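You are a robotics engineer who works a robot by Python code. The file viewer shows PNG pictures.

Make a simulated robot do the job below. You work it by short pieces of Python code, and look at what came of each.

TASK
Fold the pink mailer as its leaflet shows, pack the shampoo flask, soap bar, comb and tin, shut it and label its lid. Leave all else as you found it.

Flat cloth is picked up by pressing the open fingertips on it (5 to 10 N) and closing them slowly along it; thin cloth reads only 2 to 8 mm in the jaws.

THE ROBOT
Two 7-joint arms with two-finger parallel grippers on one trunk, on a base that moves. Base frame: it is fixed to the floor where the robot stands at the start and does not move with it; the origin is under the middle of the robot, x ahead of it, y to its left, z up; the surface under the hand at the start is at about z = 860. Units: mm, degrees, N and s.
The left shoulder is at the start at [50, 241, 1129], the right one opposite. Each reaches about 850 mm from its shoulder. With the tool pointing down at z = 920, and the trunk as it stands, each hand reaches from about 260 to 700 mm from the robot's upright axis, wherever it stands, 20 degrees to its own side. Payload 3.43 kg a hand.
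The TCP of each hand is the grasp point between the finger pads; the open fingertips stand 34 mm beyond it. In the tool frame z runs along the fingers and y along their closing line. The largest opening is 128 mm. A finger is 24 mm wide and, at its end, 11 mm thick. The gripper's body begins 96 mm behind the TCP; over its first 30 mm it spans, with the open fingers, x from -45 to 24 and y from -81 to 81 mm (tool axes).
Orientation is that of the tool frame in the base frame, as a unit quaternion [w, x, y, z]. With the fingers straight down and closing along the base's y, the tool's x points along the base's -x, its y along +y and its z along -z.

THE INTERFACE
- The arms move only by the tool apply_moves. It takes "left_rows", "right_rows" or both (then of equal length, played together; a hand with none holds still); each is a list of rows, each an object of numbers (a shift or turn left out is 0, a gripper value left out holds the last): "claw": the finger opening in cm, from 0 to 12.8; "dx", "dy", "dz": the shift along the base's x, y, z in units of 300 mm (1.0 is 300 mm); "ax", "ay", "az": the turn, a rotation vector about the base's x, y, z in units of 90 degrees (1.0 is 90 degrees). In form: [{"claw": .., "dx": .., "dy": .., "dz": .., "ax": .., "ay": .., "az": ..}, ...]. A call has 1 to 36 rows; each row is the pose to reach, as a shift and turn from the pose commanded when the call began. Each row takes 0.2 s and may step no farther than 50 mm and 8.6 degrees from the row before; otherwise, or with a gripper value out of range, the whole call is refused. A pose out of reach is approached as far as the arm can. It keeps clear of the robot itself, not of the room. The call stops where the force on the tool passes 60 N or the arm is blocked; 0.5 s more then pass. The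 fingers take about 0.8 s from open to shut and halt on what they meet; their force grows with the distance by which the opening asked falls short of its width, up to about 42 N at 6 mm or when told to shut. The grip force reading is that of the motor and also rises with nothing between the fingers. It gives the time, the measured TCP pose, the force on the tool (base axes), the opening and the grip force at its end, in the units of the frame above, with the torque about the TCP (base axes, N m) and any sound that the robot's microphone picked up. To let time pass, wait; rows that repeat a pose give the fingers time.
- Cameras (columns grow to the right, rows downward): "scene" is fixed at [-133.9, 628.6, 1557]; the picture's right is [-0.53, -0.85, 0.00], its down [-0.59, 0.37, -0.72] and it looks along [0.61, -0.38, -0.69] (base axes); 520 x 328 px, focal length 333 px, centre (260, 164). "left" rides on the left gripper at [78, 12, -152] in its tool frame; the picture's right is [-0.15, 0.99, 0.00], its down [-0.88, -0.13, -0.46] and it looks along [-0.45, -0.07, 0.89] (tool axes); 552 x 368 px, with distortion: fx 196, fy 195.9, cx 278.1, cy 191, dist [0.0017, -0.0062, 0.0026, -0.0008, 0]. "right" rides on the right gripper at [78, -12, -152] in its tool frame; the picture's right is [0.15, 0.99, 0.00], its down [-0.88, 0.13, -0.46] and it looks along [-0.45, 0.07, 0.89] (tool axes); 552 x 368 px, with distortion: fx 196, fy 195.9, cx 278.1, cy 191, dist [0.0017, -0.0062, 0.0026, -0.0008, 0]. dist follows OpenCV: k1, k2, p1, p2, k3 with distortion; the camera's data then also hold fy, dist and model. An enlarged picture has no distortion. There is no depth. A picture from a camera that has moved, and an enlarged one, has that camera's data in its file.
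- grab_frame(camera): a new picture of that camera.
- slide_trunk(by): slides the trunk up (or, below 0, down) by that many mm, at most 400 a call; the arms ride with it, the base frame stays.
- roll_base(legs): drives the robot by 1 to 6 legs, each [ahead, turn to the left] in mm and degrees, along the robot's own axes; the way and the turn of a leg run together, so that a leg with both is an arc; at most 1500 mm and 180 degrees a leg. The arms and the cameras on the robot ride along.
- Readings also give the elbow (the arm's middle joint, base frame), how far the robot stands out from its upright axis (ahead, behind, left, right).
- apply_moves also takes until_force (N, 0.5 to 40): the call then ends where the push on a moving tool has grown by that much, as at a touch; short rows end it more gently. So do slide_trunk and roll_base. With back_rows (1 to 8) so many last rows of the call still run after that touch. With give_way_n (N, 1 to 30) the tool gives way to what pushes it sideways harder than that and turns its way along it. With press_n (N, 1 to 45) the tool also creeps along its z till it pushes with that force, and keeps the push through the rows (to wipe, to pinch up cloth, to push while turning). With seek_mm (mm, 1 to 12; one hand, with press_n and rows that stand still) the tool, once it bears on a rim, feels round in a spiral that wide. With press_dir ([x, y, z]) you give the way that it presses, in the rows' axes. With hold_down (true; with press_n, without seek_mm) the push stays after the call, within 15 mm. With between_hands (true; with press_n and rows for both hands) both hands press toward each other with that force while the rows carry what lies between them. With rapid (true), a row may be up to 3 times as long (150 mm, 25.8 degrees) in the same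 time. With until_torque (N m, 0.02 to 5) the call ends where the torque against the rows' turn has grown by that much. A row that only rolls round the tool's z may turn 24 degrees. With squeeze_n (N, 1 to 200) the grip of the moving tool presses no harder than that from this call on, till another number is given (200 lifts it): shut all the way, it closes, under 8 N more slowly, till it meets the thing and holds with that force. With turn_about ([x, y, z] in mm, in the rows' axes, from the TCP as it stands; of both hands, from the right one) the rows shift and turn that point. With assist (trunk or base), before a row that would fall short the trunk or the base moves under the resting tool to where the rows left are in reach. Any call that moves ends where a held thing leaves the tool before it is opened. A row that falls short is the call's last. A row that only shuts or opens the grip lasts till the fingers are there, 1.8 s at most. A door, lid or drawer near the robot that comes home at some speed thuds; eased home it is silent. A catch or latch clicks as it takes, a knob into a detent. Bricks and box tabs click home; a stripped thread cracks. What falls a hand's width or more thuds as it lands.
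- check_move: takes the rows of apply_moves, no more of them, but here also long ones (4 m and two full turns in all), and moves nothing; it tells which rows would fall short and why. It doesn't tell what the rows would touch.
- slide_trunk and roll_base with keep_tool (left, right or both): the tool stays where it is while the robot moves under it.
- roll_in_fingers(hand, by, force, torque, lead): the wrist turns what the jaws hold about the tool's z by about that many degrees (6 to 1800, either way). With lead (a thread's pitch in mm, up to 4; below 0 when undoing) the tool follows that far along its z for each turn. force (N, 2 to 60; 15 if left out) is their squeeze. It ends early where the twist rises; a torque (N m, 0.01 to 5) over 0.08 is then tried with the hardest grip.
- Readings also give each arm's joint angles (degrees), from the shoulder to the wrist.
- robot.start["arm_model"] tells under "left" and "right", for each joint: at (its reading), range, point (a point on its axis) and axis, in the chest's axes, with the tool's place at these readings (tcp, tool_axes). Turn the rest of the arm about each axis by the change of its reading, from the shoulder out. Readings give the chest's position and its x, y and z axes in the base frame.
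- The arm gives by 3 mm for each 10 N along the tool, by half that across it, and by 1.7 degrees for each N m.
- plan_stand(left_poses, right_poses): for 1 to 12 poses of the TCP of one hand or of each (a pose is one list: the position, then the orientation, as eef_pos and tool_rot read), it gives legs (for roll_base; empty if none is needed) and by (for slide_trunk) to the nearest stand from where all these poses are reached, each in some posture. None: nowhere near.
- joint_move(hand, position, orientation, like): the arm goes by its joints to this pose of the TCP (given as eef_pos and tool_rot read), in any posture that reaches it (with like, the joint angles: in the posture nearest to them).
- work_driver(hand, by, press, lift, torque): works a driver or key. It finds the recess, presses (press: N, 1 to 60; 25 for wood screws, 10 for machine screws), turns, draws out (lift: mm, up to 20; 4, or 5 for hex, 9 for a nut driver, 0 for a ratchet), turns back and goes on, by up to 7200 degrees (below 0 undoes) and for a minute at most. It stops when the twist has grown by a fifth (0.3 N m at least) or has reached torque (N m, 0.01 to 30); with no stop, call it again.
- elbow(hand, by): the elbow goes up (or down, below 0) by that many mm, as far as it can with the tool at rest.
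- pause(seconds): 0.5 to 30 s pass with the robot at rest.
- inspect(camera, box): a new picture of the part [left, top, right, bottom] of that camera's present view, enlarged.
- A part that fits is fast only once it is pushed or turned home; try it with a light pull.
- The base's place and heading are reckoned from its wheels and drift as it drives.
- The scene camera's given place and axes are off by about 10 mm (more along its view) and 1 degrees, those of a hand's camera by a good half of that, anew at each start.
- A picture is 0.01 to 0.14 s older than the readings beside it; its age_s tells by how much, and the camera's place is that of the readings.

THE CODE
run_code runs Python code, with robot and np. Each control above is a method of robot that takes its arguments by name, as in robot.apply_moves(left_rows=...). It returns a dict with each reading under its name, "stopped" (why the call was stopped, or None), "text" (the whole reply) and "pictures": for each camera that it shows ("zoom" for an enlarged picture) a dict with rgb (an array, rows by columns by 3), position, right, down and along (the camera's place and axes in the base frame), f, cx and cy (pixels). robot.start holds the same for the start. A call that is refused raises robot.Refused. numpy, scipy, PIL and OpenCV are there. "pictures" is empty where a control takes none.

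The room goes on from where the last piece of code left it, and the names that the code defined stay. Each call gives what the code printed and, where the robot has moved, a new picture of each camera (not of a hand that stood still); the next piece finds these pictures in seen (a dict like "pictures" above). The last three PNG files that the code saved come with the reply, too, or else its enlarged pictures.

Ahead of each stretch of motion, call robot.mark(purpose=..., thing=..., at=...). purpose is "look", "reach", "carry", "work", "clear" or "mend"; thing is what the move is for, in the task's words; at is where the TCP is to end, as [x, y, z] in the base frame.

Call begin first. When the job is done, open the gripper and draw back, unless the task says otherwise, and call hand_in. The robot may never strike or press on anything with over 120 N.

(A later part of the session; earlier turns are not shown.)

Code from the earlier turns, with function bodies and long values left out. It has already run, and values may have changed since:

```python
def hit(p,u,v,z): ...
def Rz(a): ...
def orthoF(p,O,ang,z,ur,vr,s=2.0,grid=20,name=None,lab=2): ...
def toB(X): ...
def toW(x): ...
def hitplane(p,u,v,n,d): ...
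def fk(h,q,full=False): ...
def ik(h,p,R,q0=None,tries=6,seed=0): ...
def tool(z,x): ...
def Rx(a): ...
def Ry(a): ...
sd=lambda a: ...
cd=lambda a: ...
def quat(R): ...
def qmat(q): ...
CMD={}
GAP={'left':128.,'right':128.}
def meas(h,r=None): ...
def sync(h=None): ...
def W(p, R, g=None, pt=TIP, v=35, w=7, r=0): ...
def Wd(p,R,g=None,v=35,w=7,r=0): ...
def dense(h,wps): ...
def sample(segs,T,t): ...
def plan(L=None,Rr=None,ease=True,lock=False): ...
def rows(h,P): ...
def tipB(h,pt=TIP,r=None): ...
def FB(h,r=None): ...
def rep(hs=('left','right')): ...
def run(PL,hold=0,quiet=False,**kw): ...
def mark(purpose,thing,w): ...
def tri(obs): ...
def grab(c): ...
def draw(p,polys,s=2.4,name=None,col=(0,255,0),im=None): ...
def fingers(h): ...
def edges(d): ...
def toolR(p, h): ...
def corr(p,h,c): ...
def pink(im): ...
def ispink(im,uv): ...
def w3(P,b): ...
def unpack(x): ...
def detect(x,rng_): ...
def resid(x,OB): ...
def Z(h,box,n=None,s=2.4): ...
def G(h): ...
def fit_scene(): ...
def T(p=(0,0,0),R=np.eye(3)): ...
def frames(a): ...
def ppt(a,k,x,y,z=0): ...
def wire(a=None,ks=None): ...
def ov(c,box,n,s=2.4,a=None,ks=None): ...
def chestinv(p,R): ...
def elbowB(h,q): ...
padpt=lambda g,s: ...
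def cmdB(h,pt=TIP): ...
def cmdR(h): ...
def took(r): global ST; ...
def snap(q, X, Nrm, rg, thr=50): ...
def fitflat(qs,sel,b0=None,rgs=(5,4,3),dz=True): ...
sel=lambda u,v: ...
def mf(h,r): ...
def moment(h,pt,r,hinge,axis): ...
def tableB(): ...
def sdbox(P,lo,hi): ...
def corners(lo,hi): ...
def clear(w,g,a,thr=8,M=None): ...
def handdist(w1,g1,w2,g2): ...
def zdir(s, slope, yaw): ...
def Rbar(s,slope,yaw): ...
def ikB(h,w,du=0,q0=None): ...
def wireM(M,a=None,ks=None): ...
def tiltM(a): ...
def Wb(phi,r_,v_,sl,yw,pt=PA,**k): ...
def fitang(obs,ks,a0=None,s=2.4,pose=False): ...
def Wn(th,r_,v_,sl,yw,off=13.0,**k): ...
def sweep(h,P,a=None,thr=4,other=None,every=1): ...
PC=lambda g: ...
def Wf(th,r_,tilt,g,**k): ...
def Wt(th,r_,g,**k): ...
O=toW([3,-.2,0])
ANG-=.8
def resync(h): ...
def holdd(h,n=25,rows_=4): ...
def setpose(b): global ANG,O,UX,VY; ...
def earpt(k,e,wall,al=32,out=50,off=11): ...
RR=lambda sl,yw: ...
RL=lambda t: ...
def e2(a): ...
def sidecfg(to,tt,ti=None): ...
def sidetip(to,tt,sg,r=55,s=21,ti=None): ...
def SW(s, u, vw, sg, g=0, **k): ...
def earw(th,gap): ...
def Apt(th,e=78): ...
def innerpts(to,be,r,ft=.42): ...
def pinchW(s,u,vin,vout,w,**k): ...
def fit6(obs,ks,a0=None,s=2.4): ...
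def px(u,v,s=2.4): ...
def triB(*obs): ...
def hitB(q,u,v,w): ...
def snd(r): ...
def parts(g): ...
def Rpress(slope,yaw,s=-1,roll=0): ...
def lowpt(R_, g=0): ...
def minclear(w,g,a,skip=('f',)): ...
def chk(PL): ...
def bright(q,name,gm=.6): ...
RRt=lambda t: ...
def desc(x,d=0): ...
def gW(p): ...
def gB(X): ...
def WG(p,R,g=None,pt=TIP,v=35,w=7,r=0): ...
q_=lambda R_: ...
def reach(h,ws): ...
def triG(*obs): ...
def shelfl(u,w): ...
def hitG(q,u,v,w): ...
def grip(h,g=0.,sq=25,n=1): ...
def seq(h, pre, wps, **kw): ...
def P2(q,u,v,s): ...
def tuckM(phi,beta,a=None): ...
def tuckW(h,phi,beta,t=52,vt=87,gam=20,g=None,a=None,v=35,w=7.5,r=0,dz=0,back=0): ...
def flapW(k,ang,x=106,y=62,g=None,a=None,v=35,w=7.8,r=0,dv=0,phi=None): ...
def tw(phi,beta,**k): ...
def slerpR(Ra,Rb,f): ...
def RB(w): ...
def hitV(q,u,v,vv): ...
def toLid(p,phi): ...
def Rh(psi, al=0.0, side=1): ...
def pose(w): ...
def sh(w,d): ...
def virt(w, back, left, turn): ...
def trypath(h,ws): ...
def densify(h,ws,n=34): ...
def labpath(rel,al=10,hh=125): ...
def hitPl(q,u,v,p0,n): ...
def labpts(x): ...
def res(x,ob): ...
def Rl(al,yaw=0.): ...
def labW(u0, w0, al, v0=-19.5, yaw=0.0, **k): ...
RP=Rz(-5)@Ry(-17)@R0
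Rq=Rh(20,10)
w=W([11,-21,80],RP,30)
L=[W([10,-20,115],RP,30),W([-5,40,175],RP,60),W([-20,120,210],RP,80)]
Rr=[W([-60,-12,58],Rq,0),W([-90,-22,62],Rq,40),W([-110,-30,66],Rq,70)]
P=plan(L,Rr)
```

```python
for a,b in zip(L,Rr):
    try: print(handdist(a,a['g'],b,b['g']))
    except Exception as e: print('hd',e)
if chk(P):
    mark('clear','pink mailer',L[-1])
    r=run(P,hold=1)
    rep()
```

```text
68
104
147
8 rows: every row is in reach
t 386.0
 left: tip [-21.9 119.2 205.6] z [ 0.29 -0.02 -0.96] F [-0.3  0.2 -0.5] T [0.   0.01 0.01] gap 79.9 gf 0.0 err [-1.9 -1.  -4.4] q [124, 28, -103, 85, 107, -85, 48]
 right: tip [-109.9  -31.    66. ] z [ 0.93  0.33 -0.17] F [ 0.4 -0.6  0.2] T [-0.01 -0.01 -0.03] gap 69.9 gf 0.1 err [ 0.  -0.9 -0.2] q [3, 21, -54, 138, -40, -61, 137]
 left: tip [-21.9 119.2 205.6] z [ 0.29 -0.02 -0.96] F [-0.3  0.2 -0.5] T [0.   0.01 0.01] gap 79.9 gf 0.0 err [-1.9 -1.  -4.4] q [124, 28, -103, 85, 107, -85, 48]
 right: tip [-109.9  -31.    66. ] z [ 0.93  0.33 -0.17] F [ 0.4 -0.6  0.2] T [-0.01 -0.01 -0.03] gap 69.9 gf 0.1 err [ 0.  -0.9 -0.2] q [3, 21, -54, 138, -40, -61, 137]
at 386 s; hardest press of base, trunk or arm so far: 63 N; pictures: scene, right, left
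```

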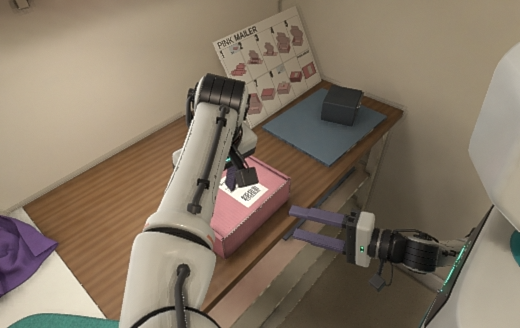

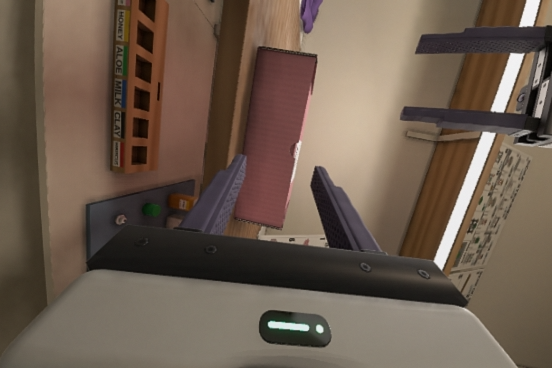

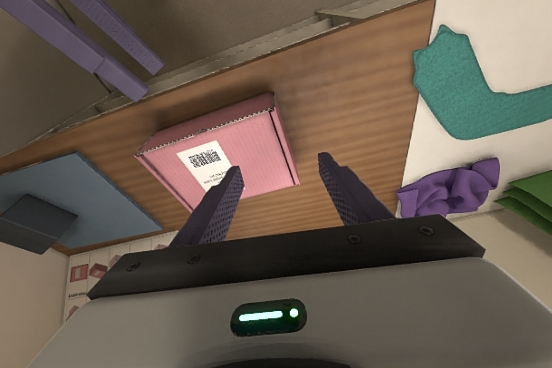

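```python
a=Z('left',[120,80,320,215])
b=Z('right',[220,35,340,240])
c=Z('scene',[190,140,310,270])
```

```text
at 386 s; hardest press of base, trunk or arm so far: 63 N; pictures: 804_zoom.png, 805_zoom.png, 806_zoom.png
```

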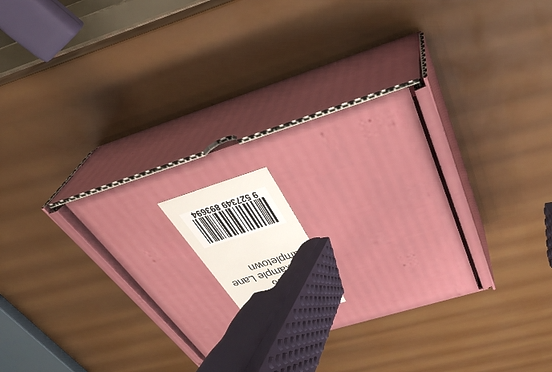

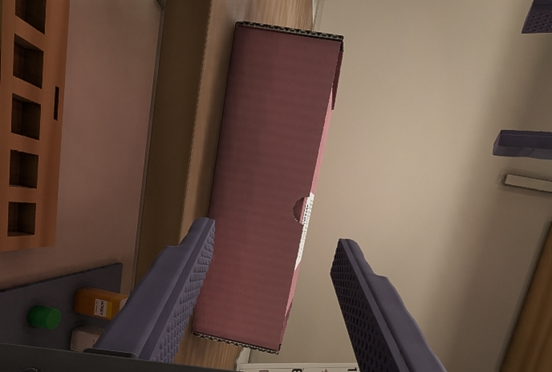

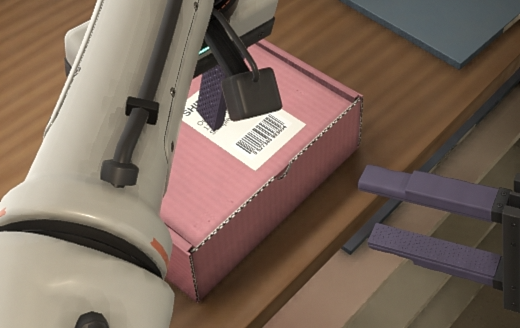

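```python
a=Z('left',[165,130,255,200])
b=Z('right',[270,115,325,200])
c=Z('scene',[200,0,420,180])
```

```text
at 386 s; hardest press of base, trunk or arm so far: 63 N; pictures: 807_zoom.png, 808_zoom.png, 809_zoom.png
```

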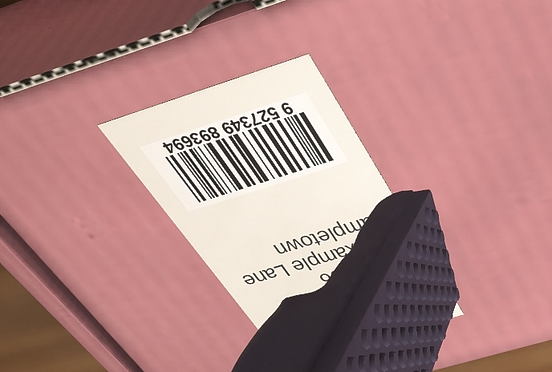

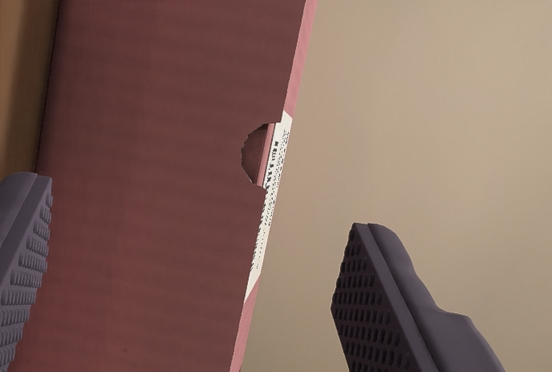

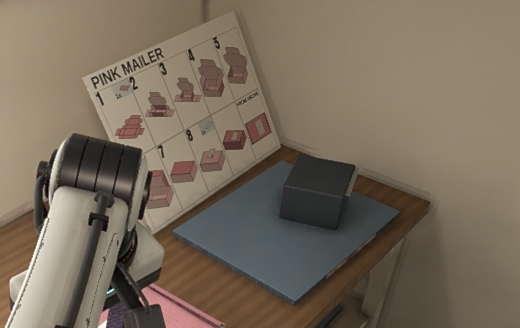

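Request:
hand_in()

```text
Handed in.
```

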